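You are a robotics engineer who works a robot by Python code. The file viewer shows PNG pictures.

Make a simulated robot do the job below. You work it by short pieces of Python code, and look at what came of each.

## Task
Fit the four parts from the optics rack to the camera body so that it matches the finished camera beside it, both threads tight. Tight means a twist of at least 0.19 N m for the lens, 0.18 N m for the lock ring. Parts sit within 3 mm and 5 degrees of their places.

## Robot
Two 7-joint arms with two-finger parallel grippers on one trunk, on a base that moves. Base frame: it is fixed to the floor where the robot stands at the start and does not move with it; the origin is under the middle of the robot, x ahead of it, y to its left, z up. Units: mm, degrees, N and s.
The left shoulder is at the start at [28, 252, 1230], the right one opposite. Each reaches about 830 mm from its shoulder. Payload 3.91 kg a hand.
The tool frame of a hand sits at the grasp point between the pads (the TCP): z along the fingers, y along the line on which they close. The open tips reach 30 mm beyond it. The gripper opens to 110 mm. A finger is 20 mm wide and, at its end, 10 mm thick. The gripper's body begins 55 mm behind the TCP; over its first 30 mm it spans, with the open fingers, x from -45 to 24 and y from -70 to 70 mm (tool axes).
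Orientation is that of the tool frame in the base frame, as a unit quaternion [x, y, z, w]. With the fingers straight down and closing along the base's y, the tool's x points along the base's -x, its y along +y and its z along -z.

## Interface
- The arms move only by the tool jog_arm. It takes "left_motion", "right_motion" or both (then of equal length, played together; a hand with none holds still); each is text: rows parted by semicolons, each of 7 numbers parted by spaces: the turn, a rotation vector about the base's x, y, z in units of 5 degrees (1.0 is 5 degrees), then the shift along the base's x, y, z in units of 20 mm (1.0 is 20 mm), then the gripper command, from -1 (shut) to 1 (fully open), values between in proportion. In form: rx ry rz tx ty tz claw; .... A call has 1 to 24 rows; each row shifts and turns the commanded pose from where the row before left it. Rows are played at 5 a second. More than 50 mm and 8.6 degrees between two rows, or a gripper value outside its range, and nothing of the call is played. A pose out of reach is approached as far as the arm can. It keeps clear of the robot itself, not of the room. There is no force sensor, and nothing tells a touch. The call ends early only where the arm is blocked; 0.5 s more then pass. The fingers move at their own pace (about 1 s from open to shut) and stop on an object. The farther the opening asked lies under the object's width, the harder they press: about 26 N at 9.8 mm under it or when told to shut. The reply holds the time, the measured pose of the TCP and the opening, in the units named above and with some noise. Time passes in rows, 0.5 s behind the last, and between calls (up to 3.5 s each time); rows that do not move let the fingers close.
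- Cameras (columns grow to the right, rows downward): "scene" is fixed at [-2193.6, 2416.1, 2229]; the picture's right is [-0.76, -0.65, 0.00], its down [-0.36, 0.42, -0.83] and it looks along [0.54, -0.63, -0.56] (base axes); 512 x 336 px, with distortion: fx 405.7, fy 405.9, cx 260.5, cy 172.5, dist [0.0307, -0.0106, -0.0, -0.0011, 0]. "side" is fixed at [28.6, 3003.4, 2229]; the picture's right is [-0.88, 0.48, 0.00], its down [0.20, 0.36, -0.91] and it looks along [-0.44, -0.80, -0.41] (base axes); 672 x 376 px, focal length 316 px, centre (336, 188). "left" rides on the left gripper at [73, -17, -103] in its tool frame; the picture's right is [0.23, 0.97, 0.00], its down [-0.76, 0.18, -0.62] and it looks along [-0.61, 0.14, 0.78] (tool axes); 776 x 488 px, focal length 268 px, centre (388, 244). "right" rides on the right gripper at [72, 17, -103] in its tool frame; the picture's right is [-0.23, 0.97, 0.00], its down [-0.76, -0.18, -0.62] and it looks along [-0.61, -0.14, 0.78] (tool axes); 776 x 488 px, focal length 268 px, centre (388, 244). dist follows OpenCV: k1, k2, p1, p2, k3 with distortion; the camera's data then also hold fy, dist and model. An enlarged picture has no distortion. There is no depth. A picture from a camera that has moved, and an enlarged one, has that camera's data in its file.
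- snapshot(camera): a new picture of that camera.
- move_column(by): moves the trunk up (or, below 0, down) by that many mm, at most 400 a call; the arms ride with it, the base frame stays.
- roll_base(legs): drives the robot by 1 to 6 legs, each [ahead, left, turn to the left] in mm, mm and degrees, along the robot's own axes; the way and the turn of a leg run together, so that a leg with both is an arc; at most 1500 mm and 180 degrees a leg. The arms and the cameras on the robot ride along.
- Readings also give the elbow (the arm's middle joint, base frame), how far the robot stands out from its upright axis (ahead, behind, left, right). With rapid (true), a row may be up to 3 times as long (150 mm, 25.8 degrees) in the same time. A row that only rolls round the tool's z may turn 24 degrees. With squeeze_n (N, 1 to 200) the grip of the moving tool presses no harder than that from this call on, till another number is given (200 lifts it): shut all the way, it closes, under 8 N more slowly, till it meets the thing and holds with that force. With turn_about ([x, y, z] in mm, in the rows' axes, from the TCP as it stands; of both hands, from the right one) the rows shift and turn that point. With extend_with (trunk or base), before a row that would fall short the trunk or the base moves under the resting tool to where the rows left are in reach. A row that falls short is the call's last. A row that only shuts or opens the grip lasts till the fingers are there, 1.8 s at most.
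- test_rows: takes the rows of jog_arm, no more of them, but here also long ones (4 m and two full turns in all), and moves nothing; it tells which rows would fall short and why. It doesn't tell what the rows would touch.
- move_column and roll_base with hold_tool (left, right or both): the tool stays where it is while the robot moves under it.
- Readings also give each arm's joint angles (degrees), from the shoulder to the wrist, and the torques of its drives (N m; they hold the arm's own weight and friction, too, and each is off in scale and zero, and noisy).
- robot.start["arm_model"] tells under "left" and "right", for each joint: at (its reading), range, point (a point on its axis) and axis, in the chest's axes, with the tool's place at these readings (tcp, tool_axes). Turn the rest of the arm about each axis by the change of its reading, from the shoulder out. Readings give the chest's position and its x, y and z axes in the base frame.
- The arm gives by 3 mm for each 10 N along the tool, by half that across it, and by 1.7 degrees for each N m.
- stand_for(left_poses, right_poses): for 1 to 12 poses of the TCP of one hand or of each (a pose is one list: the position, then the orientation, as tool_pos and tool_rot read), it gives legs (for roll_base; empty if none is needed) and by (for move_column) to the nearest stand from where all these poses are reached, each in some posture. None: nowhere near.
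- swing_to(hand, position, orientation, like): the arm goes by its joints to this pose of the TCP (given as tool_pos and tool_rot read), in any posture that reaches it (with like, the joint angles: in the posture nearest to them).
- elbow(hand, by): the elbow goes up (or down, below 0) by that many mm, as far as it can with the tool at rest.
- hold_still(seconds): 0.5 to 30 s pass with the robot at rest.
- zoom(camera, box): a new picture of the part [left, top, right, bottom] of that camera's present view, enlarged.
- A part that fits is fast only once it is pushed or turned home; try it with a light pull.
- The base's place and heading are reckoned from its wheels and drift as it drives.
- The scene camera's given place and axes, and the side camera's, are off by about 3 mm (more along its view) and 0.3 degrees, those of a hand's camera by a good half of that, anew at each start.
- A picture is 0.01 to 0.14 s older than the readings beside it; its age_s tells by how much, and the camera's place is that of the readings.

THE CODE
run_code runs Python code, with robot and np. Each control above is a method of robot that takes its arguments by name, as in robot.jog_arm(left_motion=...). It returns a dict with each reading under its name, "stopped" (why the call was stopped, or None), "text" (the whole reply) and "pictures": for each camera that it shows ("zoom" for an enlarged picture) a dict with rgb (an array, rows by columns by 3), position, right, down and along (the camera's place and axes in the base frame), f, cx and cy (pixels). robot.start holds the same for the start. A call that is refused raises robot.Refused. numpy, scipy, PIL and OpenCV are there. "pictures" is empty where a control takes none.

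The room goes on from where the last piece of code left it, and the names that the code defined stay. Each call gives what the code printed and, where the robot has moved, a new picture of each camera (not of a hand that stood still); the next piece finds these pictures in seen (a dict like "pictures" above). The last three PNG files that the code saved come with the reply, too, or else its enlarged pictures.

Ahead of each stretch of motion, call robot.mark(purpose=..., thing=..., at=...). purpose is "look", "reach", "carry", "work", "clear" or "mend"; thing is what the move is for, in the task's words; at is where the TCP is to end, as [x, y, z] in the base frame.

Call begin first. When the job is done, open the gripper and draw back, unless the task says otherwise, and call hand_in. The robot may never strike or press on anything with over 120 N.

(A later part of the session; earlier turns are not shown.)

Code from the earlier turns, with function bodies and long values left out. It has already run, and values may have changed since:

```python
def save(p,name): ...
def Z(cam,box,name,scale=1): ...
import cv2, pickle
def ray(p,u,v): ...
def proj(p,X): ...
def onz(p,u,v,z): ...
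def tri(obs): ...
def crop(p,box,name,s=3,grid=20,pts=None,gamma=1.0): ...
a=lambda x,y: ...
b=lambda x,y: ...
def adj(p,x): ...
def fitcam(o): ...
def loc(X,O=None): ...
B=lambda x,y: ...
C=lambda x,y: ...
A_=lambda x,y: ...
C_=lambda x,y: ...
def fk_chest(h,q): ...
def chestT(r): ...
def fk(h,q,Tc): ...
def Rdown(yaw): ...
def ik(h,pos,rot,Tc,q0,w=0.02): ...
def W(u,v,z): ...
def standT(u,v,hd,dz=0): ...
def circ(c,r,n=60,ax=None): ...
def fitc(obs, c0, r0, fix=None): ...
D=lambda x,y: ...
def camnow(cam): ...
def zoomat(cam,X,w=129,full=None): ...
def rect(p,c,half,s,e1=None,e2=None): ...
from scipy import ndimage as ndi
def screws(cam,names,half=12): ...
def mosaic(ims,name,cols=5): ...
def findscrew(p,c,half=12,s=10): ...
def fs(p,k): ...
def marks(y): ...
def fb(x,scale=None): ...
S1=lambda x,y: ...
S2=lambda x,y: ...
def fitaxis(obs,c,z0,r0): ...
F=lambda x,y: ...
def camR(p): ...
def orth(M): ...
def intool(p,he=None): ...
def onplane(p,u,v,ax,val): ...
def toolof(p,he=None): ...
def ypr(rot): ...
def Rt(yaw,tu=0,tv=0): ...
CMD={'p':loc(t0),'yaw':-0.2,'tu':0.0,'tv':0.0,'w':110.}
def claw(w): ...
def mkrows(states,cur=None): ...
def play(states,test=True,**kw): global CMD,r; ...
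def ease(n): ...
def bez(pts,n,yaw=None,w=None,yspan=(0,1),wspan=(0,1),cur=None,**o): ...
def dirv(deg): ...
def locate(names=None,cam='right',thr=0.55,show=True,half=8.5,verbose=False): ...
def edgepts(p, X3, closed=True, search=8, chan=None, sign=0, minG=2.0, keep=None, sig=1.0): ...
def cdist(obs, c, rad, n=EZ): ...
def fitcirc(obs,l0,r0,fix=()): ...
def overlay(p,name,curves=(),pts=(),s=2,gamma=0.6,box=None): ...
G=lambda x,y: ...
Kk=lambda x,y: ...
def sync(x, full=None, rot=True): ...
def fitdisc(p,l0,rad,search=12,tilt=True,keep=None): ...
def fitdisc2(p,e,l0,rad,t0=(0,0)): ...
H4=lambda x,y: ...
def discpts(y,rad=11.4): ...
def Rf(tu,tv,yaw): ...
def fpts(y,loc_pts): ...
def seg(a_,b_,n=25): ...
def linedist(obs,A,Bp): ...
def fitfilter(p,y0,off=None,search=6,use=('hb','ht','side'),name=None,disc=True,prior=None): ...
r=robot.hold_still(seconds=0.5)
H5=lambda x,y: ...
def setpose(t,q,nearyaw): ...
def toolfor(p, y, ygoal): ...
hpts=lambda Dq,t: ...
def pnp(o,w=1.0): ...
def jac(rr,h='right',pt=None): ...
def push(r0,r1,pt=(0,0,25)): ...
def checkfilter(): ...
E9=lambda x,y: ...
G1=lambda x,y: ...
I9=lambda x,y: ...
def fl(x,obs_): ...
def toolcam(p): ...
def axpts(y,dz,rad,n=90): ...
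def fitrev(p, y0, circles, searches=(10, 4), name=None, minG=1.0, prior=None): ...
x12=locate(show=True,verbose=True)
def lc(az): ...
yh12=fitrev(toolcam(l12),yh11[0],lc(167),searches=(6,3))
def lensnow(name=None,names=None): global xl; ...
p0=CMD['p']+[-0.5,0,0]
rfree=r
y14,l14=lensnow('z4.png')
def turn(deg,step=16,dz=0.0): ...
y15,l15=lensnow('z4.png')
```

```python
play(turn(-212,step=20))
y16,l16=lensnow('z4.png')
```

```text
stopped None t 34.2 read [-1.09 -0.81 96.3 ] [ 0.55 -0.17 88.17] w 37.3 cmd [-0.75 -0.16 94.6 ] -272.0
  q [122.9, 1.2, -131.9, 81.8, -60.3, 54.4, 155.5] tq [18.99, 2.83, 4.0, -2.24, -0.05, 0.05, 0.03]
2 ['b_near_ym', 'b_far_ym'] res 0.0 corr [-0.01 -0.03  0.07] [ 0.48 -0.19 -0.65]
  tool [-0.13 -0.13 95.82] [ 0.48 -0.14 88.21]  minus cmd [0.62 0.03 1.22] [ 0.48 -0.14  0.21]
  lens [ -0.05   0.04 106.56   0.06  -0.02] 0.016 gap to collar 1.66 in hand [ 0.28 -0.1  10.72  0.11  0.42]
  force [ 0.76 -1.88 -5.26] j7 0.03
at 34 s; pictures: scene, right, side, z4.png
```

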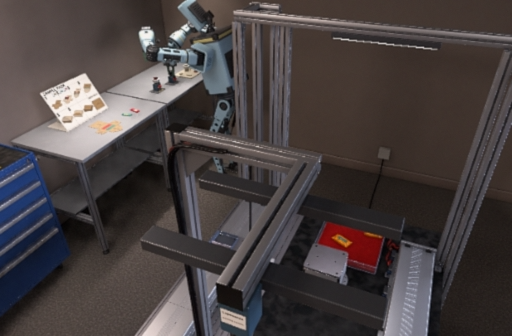

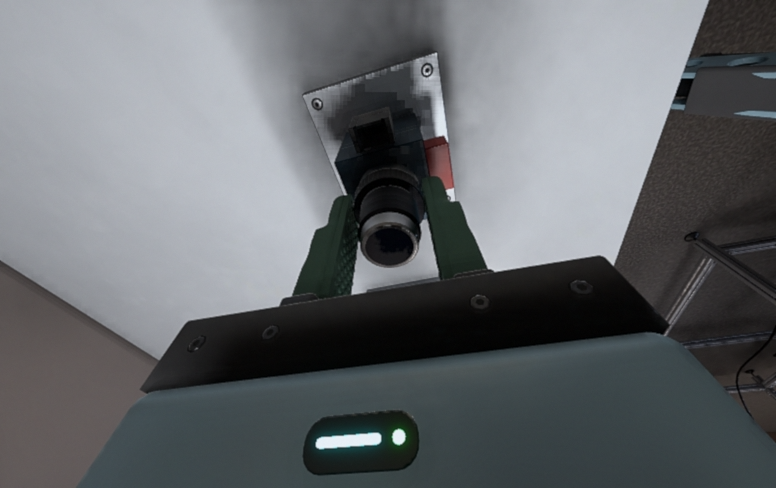

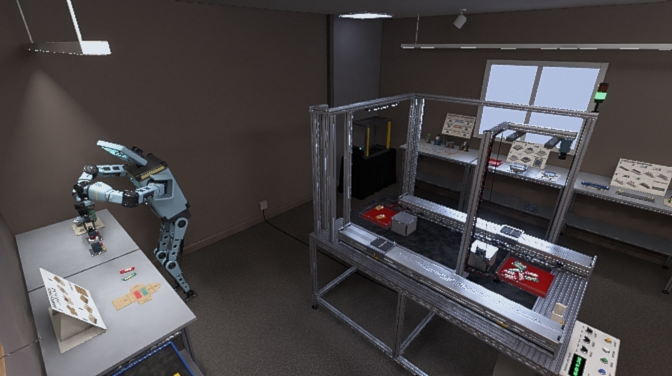

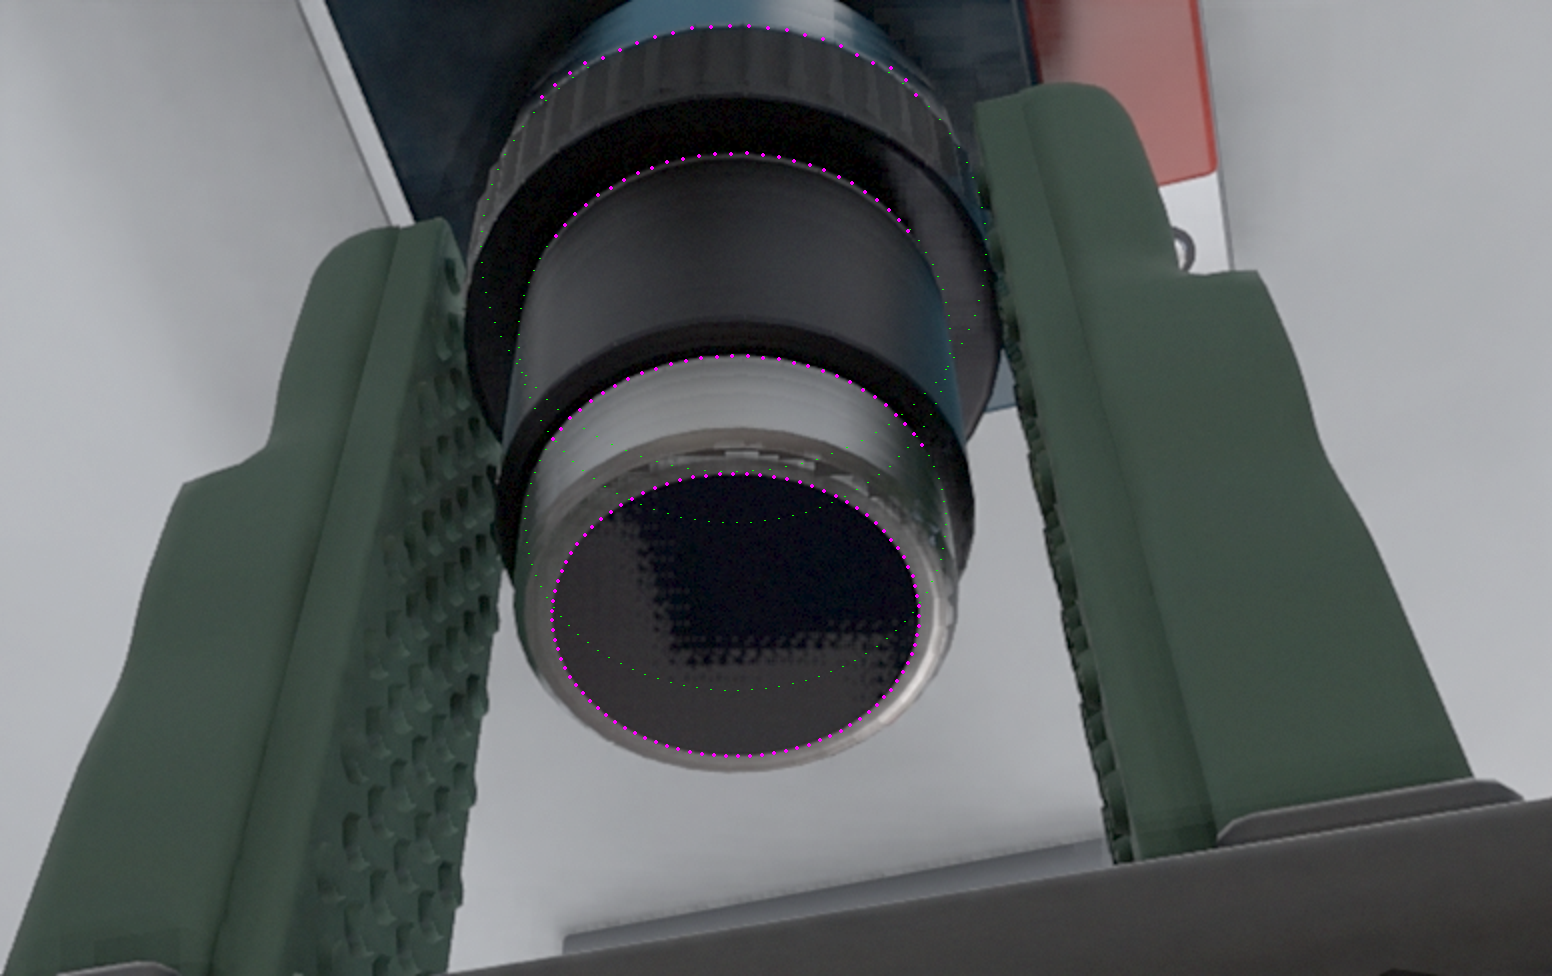

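```python
def regrip(to_yaw,wopen,dp=(0,0,0),**kw):
    st=[{'w':wopen}]+turn(to_yaw-CMD['yaw'],22)
    if np.any(dp): st+=[{'p':CMD['p']+np.array(dp,float)}]
    st+=[{},{'w':0}]
    return play(st,**kw)
regrip(48,52,dp=(0.4,0,0),squeeze_n=13)
rfree=r
y17,l17=lensnow()
play(turn(-325,step=20))
y18,l18=lensnow('z4.png')
```

```text
stopped None t 39.0 read [-0.77 -0.81 96.1 ] [ 0.06 -0.22 48.31] w 37.3 cmd [-0.35 -0.16 94.6 ] 48.0
  q [107.4, 10.2, -107.9, 81.9, -84.6, 73.0, -157.8] tq [21.09, 1.9, 6.46, -0.58, -0.33, 0.11, -0.01]
5 ['b_near_ym', 's_near_ym', 'b_near_yp', 'b_far_ym', 'r_far_yp'] res 0.18 corr [ 0.04  0.16 -0.19] [ 1.04  1.09 -1.47]
  tool [ 0.21  0.15 95.52] [ 0.28 -0.17 48.1 ]  minus cmd [0.56 0.31 0.92] [ 0.28 -0.17  0.1 ]
  lens [  0.27   0.15 106.51  -0.     0.06] 0.015 gap to collar 1.61 in hand [ 0.1  -0.03 11.   -0.03  0.37]
  force [0. 0. 0.] j7 -0.01
stopped None t 42.8 read [ 0.13 -1.61 95.5 ] [ 0.41 -0.01 83.1 ] w 37.0 cmd [-0.35 -0.16 94.6 ] -277.0
  q [122.0, 1.8, -130.8, 81.7, -61.6, 55.3, 161.0] tq [20.32, 3.86, 4.61, -3.15, -0.26, 0.04, 0.03]
3 ['b_near_ym', 'b_near_yp', 'b_far_ym'] res 0.13 corr [ 0.08 -0.19  0.38] [ 1.03 -0.45 -1.97]
  tool [-0.36  0.05 94.74] [ 0.4  -0.26 83.45]  minus cmd [-0.    0.21  0.14] [ 0.4  -0.26  0.45]
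  lens [ -0.37   0.09 105.75   0.07  -0.23] 0.017 gap to collar 0.85 in hand [ 0.12 -0.02 11.01 -0.02  0.34]
  force [ 1.96 -0.82 -1.81] j7 0.03
at 43 s; pictures: scene, right, side, z4.png
```

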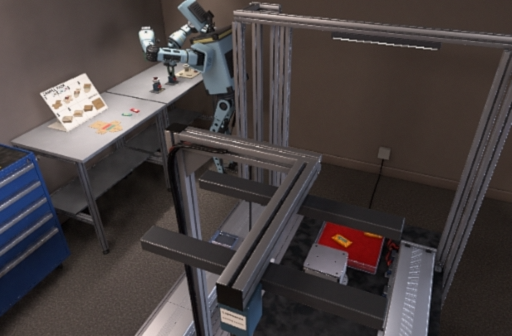

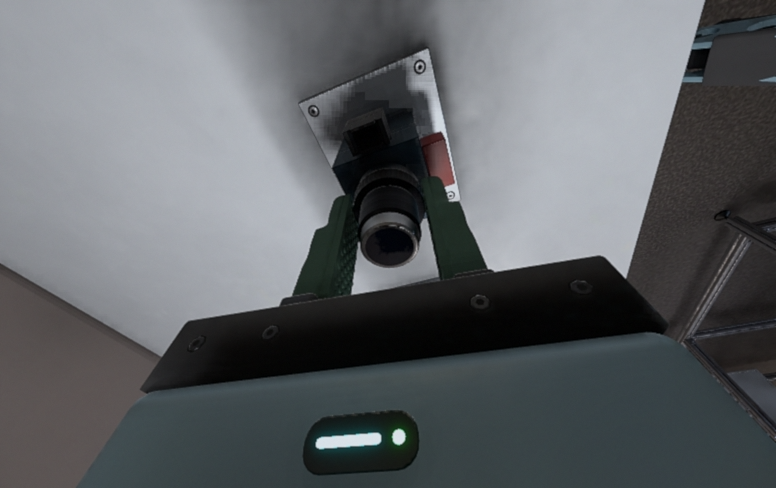

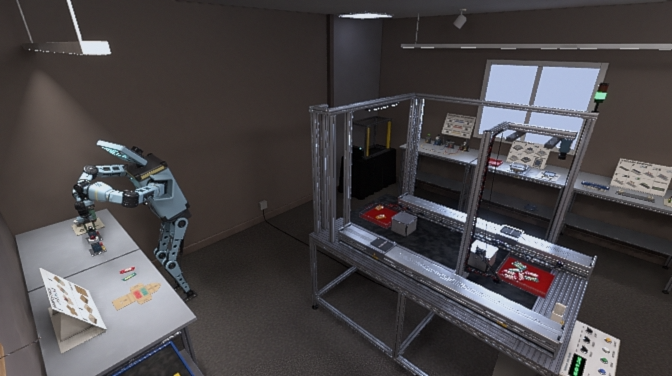

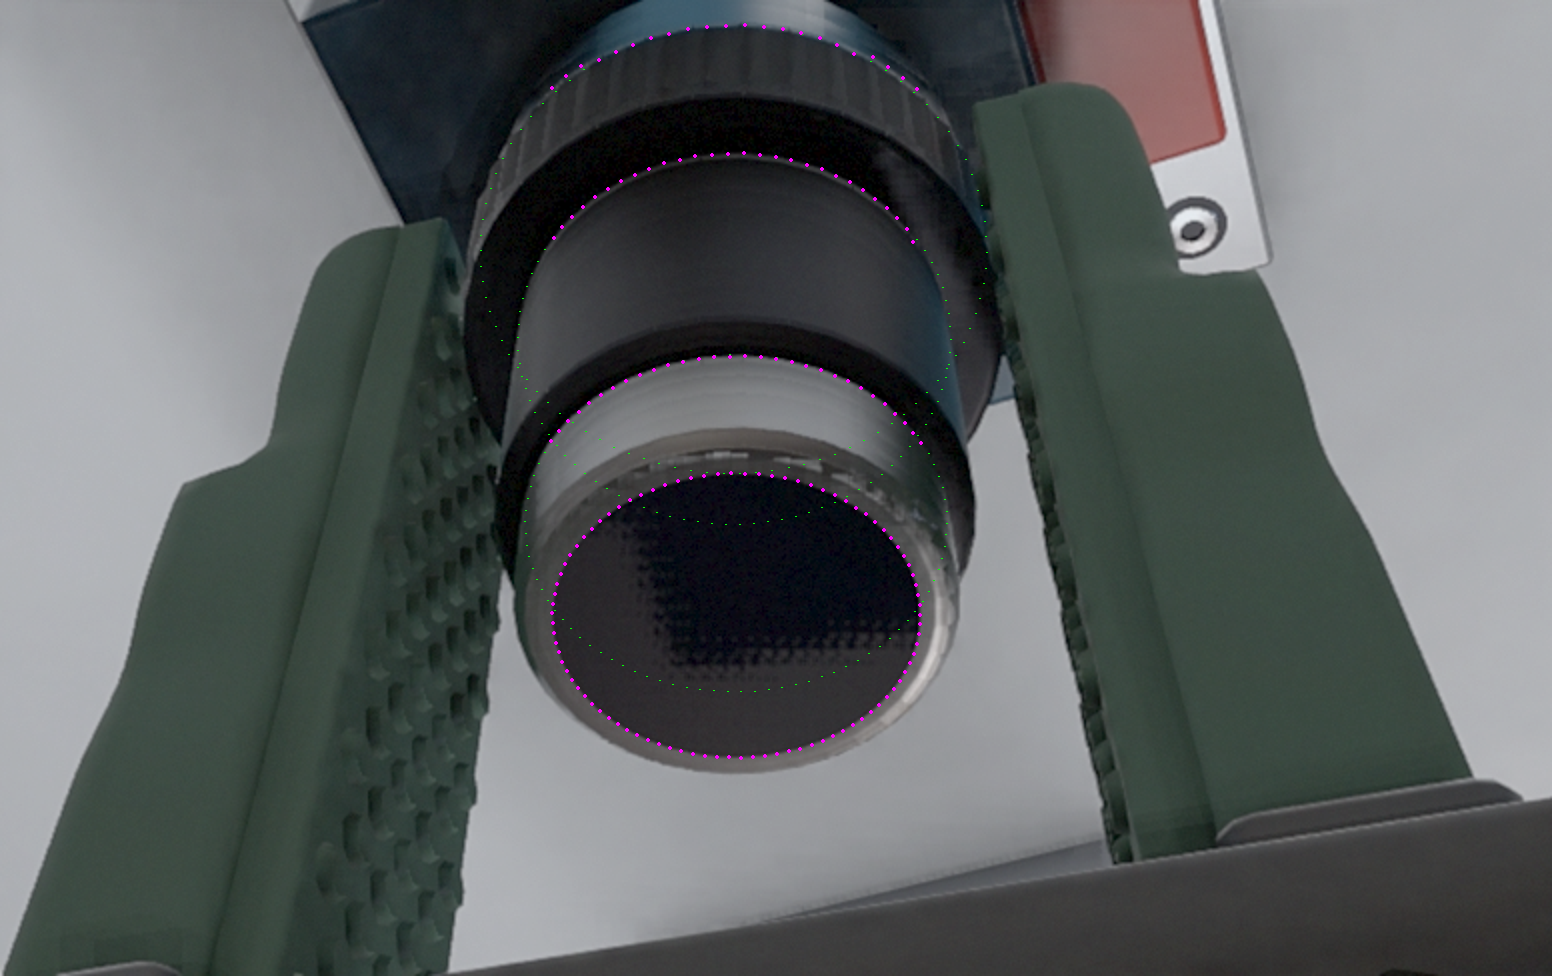

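```python
regrip(52,52,dp=(0,0,-0.4),squeeze_n=8)
rfree=r
play(turn(-180,step=20))
y19,l19=lensnow('z4.png')
```

```text
stopped None t 48.1 read [ 0.38 -1.48 95.2 ] [-0.01 -0.36 52.12] w 37.3 cmd [-0.35 -0.16 94.2 ] 52.0
  q [107.5, 9.9, -108.2, 81.7, -84.4, 73.0, -161.8] tq [20.88, 2.15, 6.66, -0.45, -0.29, 0.07, 0.01]
stopped None t 50.4 read [-0.63 -1.69 94.  ] [   0.01    0.36 -128.14] w 37.3 cmd [-0.35 -0.16 94.2 ] -128.0
  q [113.0, 7.7, -116.3, 81.4, -76.5, 67.0, 16.9] tq [21.23, 0.88, 6.65, -2.29, -0.21, -0.48, 0.04]
5 ['s_near_ym', 'b_near_yp', 'b_far_ym', 'b_far_yp', 'r_far_yp'] res 0.13 corr [-0.07  0.    0.18] [ 0.4   1.25 -0.86]
  tool [-0.1  -0.28 94.09] [  -0.1     0.26 -128.08]  minus cmd [ 0.25 -0.12 -0.11] [-0.1   0.26 -0.08]
  lens [ -0.15  -0.15 105.44   0.     0.03] 0.014 gap to collar 0.54 in hand [-0.03 -0.15 11.35  0.11  0.22]
  force [ 1.52  2.13 -0.83] j7 0.04
at 50 s; pictures: scene, right, side, z4.png
```

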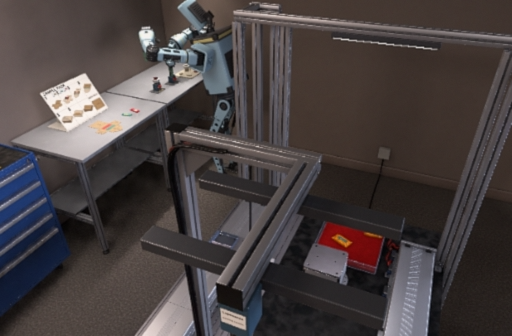

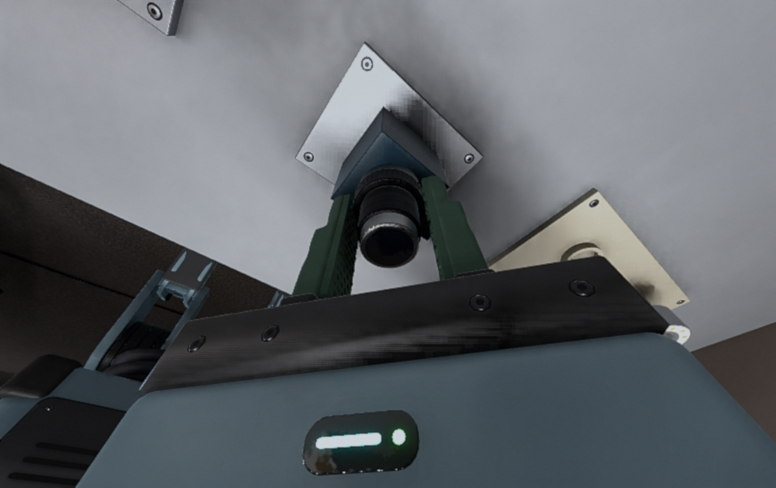

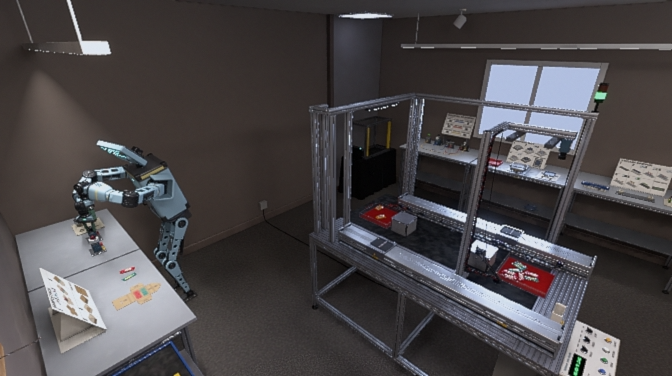

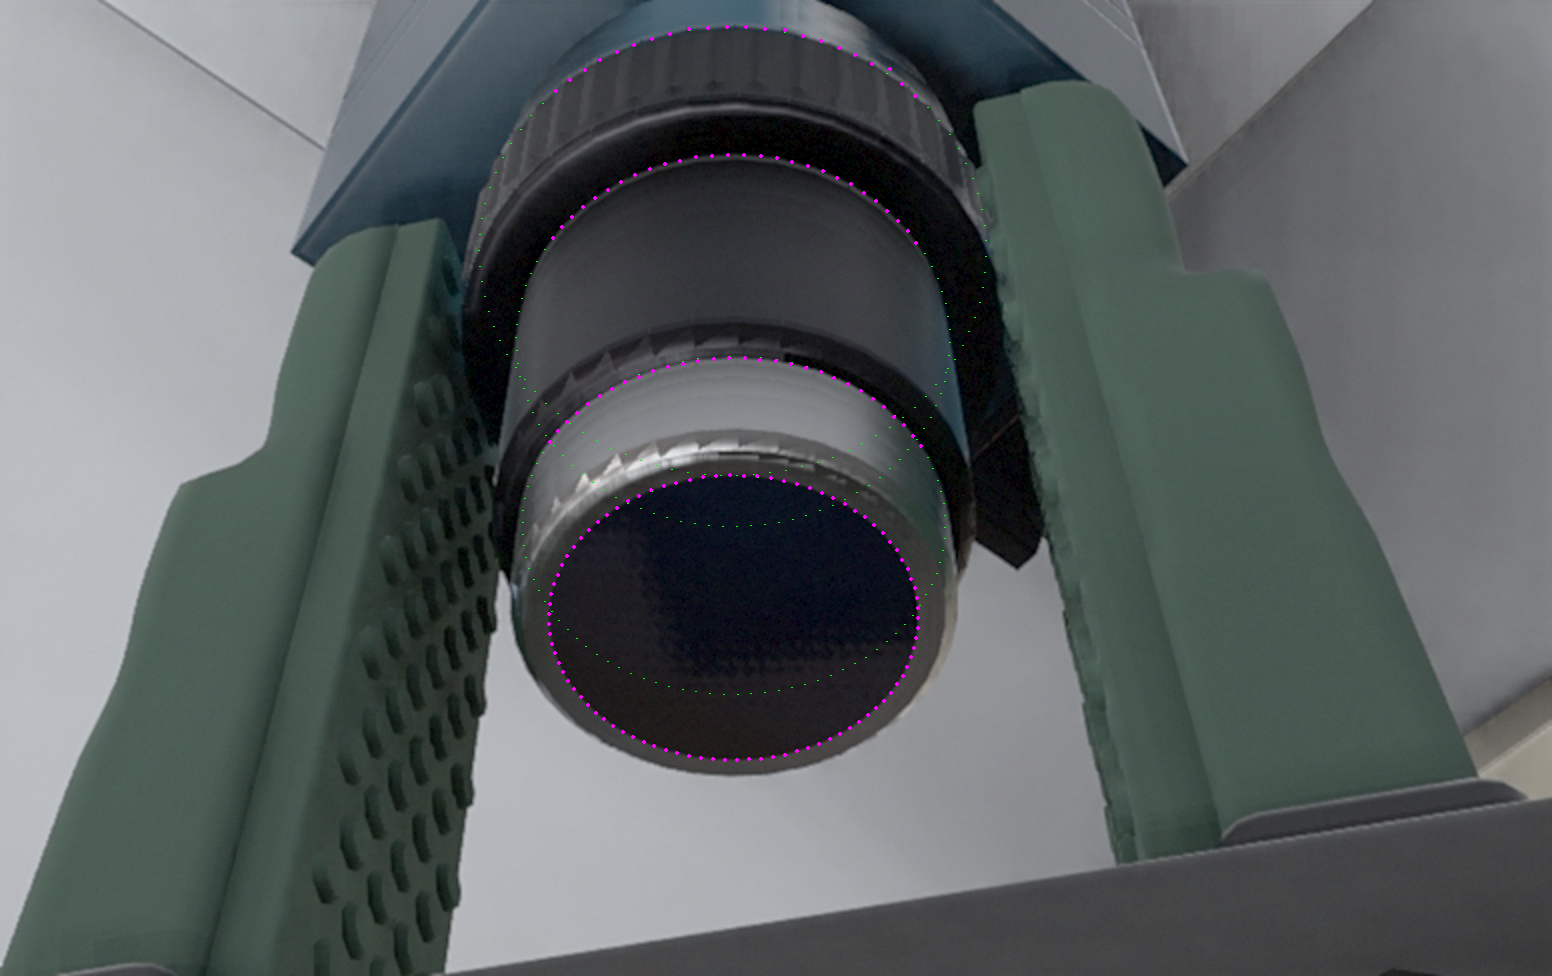

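```python
def knurl(p,c,rad,zs,az,half=45,N=None):
    an=np.arange(-half,half,0.25)+az
    X=np.array([[W(c[0]+rad*np.cos(np.radians(a_)),c[1]+rad*np.sin(np.radians(a_)),z) for a_ in an] for z in zs])
    uv=proj(p,X.reshape(-1,3)).reshape(len(zs),-1,2).astype(np.float32)-.5
    g=cv2.remap(np.asarray(p['rgb']).astype(np.float32),uv[...,0],uv[...,1],cv2.INTER_LINEAR).mean(2).mean(0)
    g=g/ndi.gaussian_filter1d(g,24)-1;g*=np.hanning(len(g))
    Ns=np.arange(20,70) if N is None else [N]
    F_=np.array([np.sum(g*np.exp(-1j*n*np.radians(an))) for n in Ns]);i=np.abs(F_).argmax()
    return Ns[i],round(float((-np.degrees(np.angle(F_[i]))/Ns[i])%(360/Ns[i])),2),round(float(abs(F_[i])/len(g)),4)
def lensknurl(p,y,N=None):
    az=167+ypr(toolof(p)[1])[2];return knurl(p,y,19,y[2]-np.arange(33,40,0.5),az,N=N),round(ypr(toolof(p)[1])[2],2)
for p,y in((l14,y14),(l15,y15),(l16,y16),(l17,y17),(l18,y18),(l19,y19)): print(lensknurl(p,y))
play(turn(-80,step=14))
y20,l20=lensnow('z4.png');print(lensknurl(l20,y20))
```

```text
((np.int64(45), 5.01, 0.0227), np.float64(52.02))
((np.int64(45), 5.2, 0.0198), np.float64(-59.85))
((np.int64(46), 6.96, 0.0301), np.float64(88.21))
((np.int64(46), 4.94, 0.0261), np.float64(48.1))
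((np.int64(46), 1.86, 0.0262), np.float64(83.45))
((np.int64(45), 6.24, 0.0219), np.float64(-128.08))
stopped None t 51.9 read [-0.58 -1.18 93.8 ] [  0.28   0.38 152.13] w 37.3 cmd [-0.35 -0.16 94.2 ] -208.0
  q [117.5, 5.7, -122.5, 81.8, -70.4, 61.8, 95.2] tq [21.26, 2.41, 6.05, -3.66, -0.62, -0.15, -0.03]
7 ['b_near_ym', 's_near_ym', 'r_near_yp', 'b_far_ym', 's_far_ym', 'b_far_yp', 's_far_yp'] res 0.32 corr [-0.16 -0.14 -0.05] [ 1.79  2.16 -0.82]
  tool [-0.1   0.01 93.89] [  0.26   0.19 152.21]  minus cmd [ 0.25  0.17 -0.31] [0.26 0.19 0.21]
  lens [ -0.23   0.17 105.26  -0.03  -0.01] 0.017 gap to collar 0.36 in hand [ 0.24 -0.11 11.37  0.13  0.31]
  force [ 3.31 -0.16 -0.24] j7 -0.03
((np.int64(45), 7.09, 0.0201), np.float64(152.21))
at 52 s; pictures: scene, right, side, z4.png
```

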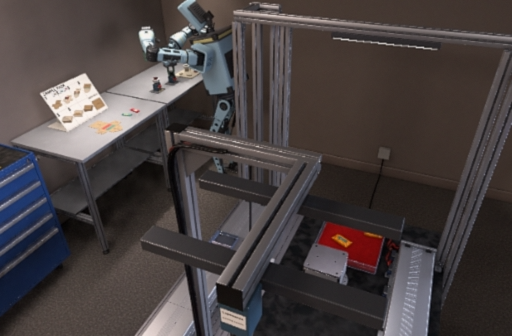

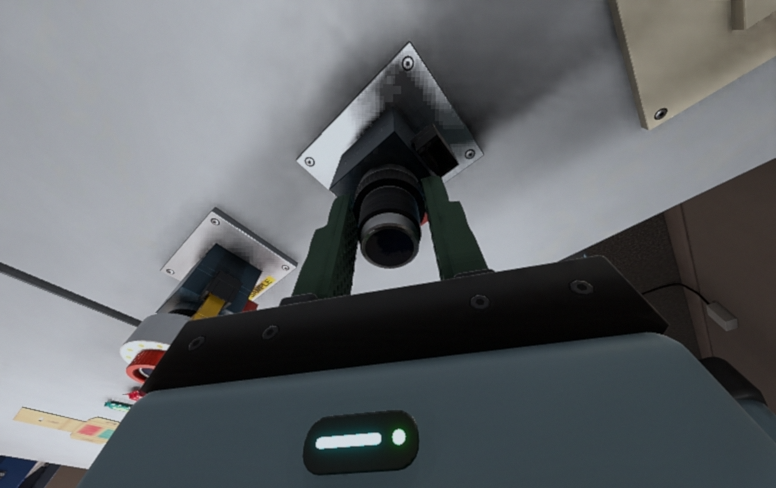

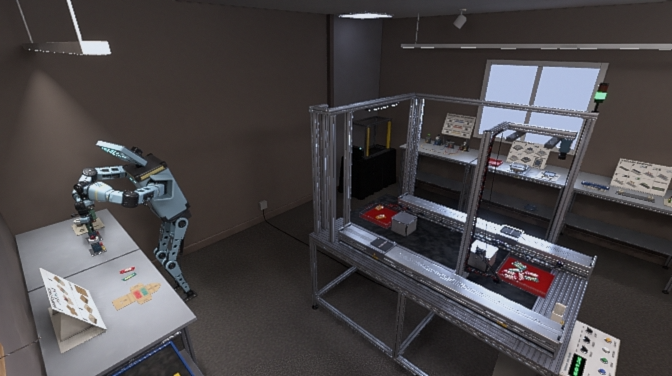

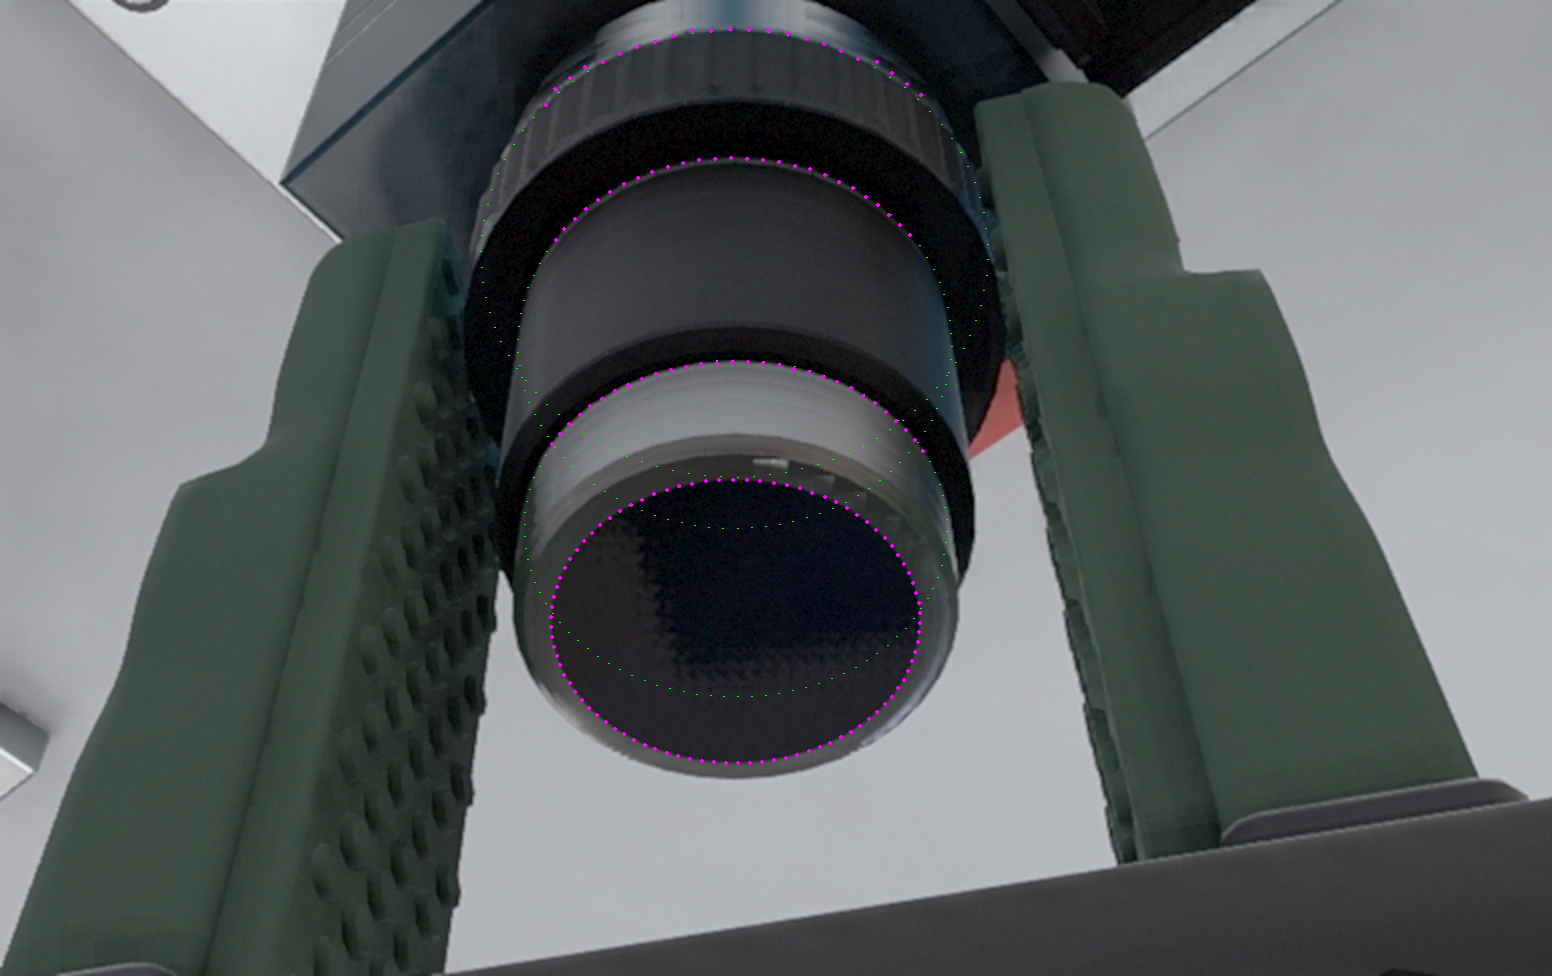

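```python
play(turn(-71,step=12))
y21,l21=lensnow('z4.png');print(lensknurl(l21,y21,45))
```

```text
stopped None t 53.5 read [-0.29 -1.27 93.6 ] [ 0.45  0.15 81.07] w 37.3 cmd [-0.35 -0.16 94.2 ] -279.0
  q [122.2, 1.9, -130.6, 81.6, -61.5, 55.5, 162.9] tq [21.71, 2.89, 4.71, -4.16, -0.51, -0.39, 0.04]
3 ['b_near_ym', 'b_near_yp', 'b_far_ym'] res 0.15 corr [ 0.24 -0.12  0.32] [ 1.68  0.21 -1.32]
  tool [-0.22 -0.45 93.63] [ 0.61 -0.02 81.59]  minus cmd [ 0.13 -0.29 -0.57] [ 0.61 -0.02  0.59]
  lens [ -0.3    0.01 105.02   0.09  -0.19] 0.015 gap to collar 0.12 in hand [ 0.57  0.17 11.37 -0.27  0.48]
  force [ 4.3   0.08 -1.41] j7 0.04
((45, 2.02, 0.0263), np.float64(81.59))
at 53 s; pictures: scene, right, side, z4.png
```

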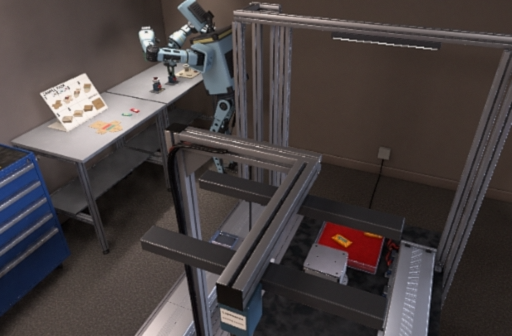

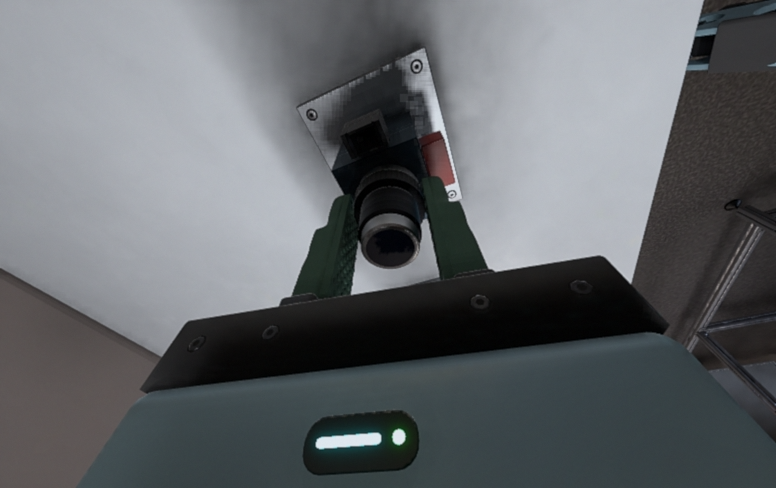

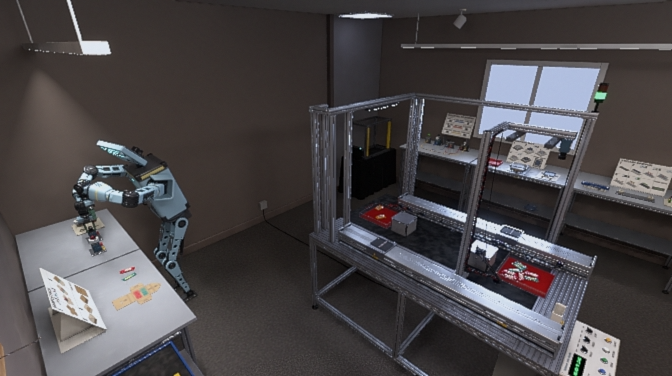

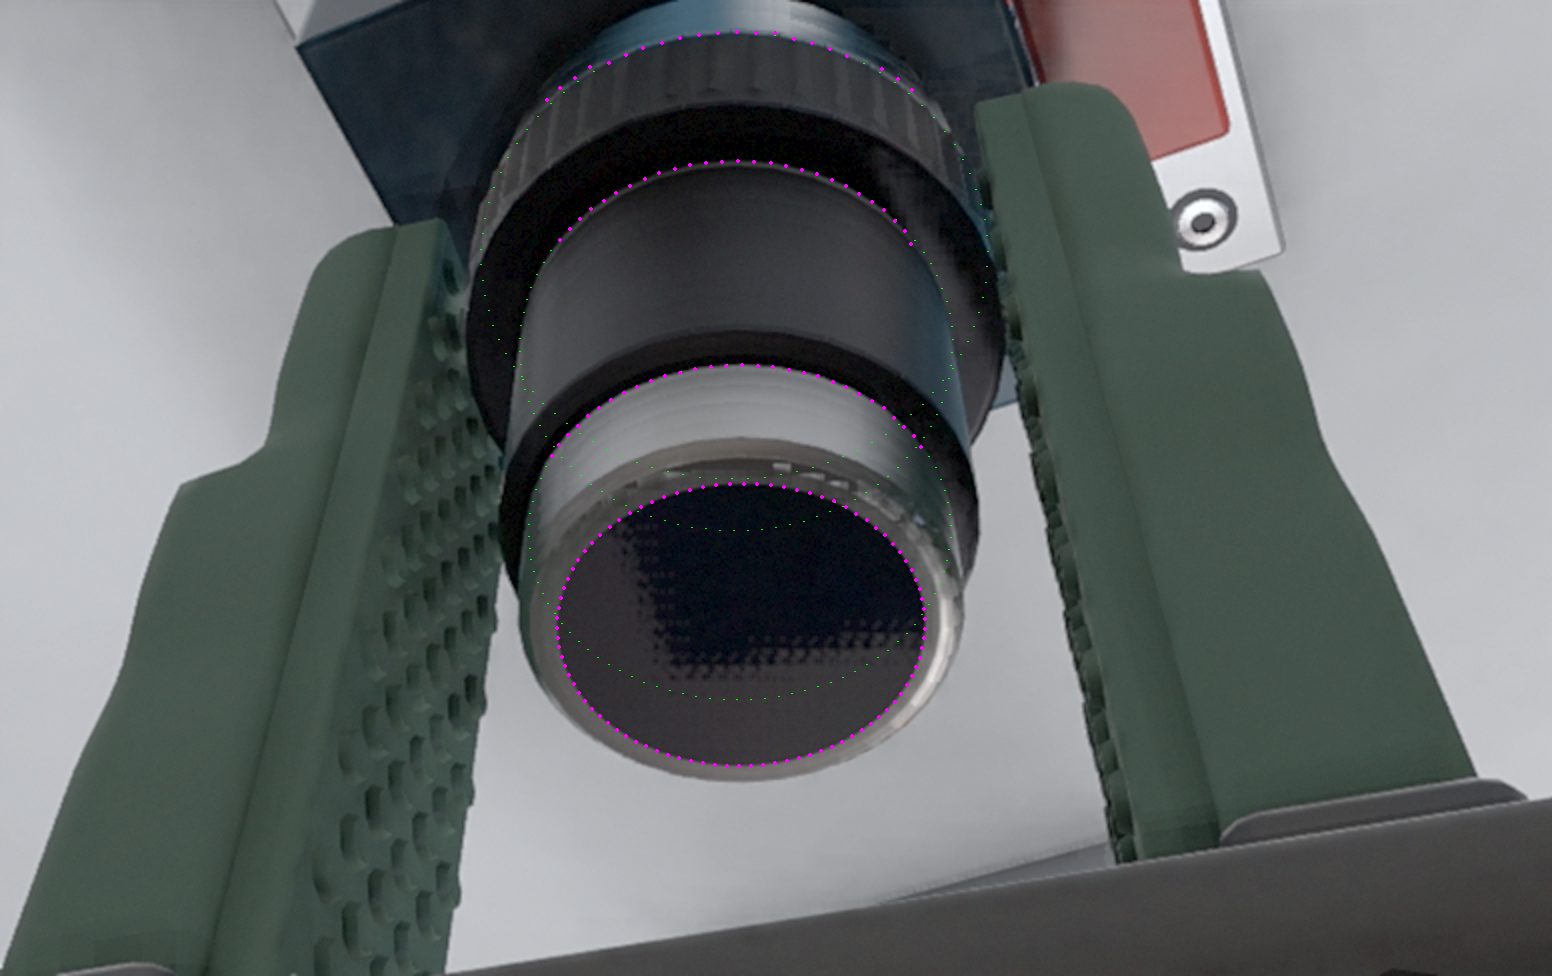

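```python
regrip(-70,52,dp=(0,0,-0.1),squeeze_n=8)
rfree=r
y22,l22=lensnow();print(lensknurl(l22,y22,45))
play(turn(-75,step=12))
y23,l23=lensnow('z4.png');print(lensknurl(l23,y23,45))
```

```text
stopped None t 57.7 read [-0.22 -1.71 93.7 ] [ -0.48  -0.18 -69.66] w 37.3 cmd [-0.35 -0.16 94.1 ] -70.0
  q [110.5, 8.7, -112.7, 81.5, -80.5, 69.8, -40.6] tq [20.99, 1.38, 6.98, -0.6, -0.01, -0.3, 0.02]
3 ['b_near_yp', 'r_near_yp', 'b_far_yp'] res 0.08 corr [-0.01 -0.14 -0.03] [ 0.23  1.92 -1.48]
  tool [-0.07 -0.16 93.93] [ -0.42  -0.33 -69.69]  minus cmd [ 0.28 -0.   -0.17] [-0.42 -0.33  0.31]
  lens [ -0.14  -0.03 105.23  -0.1   -0.09] 0.015 gap to collar 0.33 in hand [-0.03  0.01 11.28 -0.12  0.39]
  force [0. 0. 0.] j7 0.02
((45, 5.42, 0.015), np.float64(-69.69))
stopped None t 59.6 read [-0.79 -1.54 93.5 ] [  -0.04    0.23 -144.84] w 37.3 cmd [-0.35 -0.16 94.1 ] -145.0
  q [114.1, 7.2, -117.8, 81.6, -75.3, 65.8, 33.5] tq [21.41, 1.85, 6.88, -2.23, -0.32, -0.58, 0.07]
5 ['s_near_ym', 'b_near_yp', 'b_far_ym', 'b_far_yp', 'r_far_yp'] res 0.05 corr [-0.09 -0.09  0.05] [ 1.17  1.72 -1.62]
  tool [-0.31 -0.15 93.54] [  -0.18    0.15 -144.82]  minus cmd [ 0.04  0.01 -0.56] [-0.18  0.15  0.18]
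  lens [ -0.22  -0.05 104.95   0.01   0.02] 0.014 gap to collar 0.05 in hand [-0.08 -0.02 11.41 -0.07  0.2 ]
  force [ 2.46  0.41 -0.35] j7 0.07
((45, 2.11, 0.0241), np.float64(-144.82))
at 60 s; pictures: scene, right, side, z4.png
```

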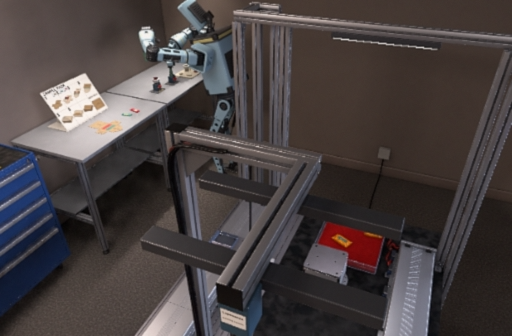

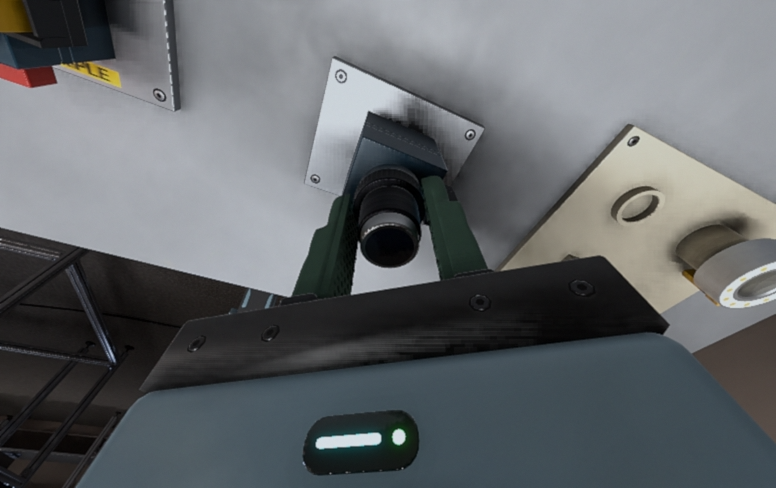

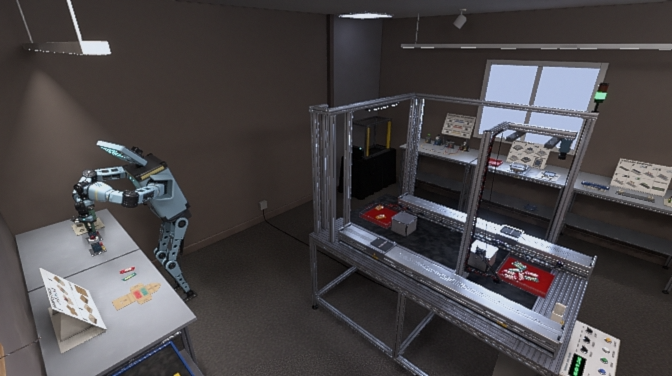

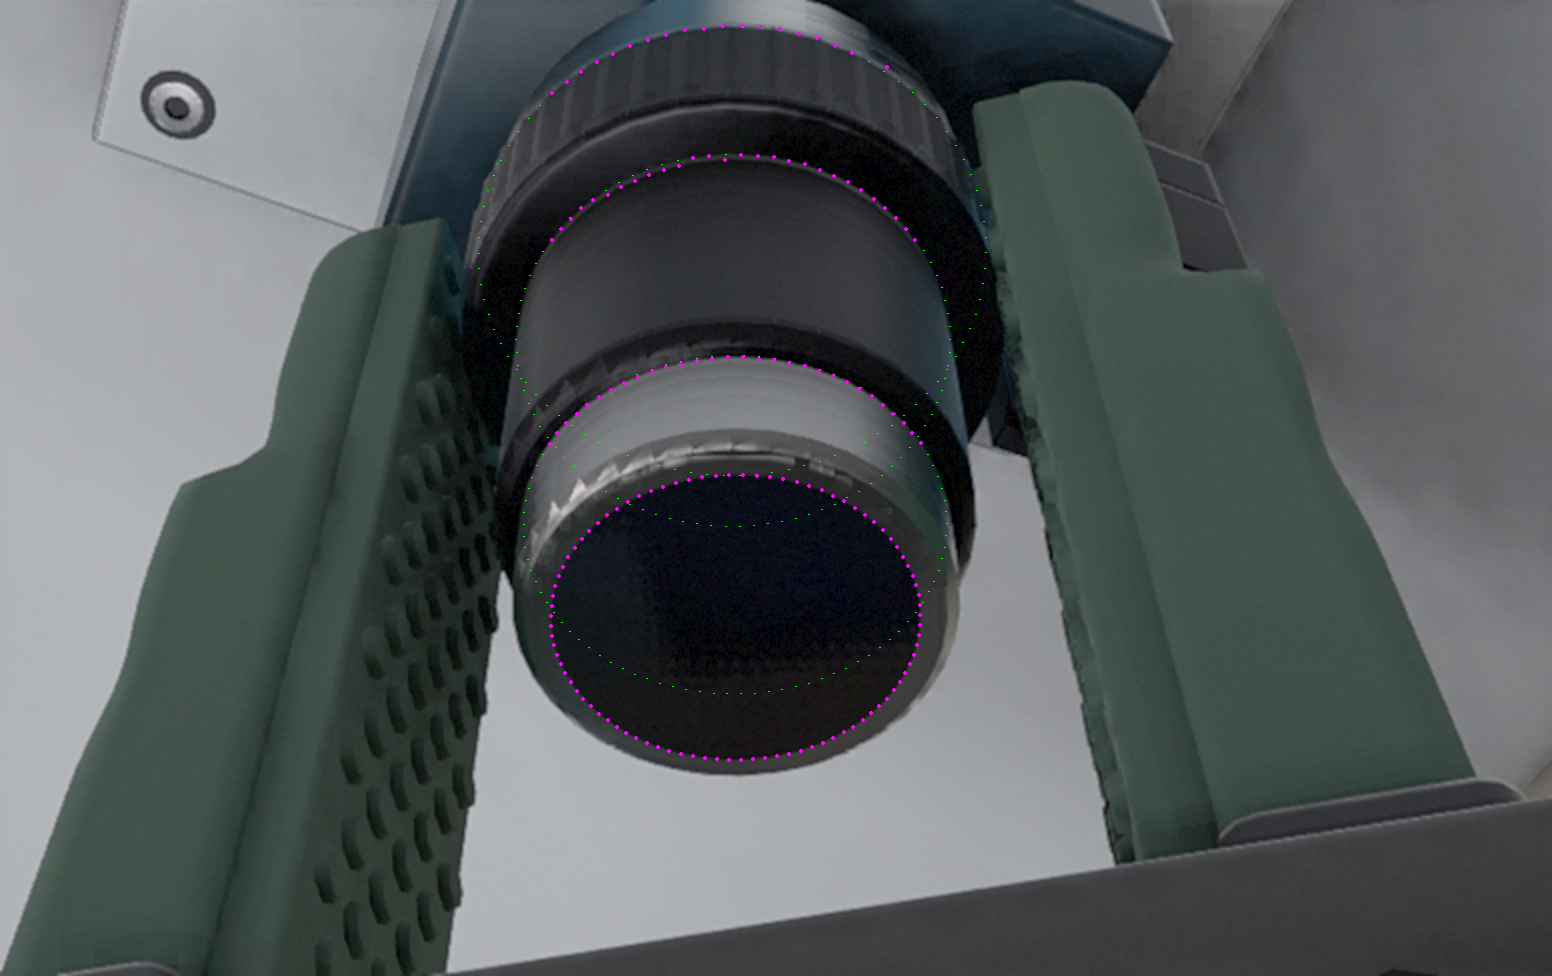

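```python
play(turn(-44,step=9))
y24,l24=lensnow('z4.png');print(lensknurl(l24,y24,45))
```

```text
stopped None t 61.0 read [ 0.05 -0.85 93.3 ] [  0.08   0.34 171.18] w 37.7 cmd [-0.35 -0.16 94.1 ] -189.0
  q [115.8, 6.3, -120.3, 81.3, -72.6, 63.8, 76.4] tq [20.05, 1.63, 6.76, -1.97, 0.17, -0.15, 0.08]
   drop b_near_ym 0.67
6 ['b_near_ym', 's_near_ym', 'b_far_ym', 's_far_ym', 'b_far_yp', 's_far_yp'] res 0.11 corr [-0.03 -0.23  0.58] [ 0.68  3.11 -1.18]
  tool [ 0.7  -0.04 93.75] [ -0.06   0.21 171.86]  minus cmd [ 1.05  0.12 -0.35] [-0.06  0.21  0.86]
  lens [ -0.31   0.12 104.84  -0.01  -0.05] 0.014 gap to collar -0.06 in hand [ 1.06  0.   11.08 -0.08  0.26]
  force [-0.24 -0.54 -0.08] j7 0.08
((45, 2.02, 0.0201), np.float64(171.86))
at 61 s; pictures: scene, right, side, z4.png
```

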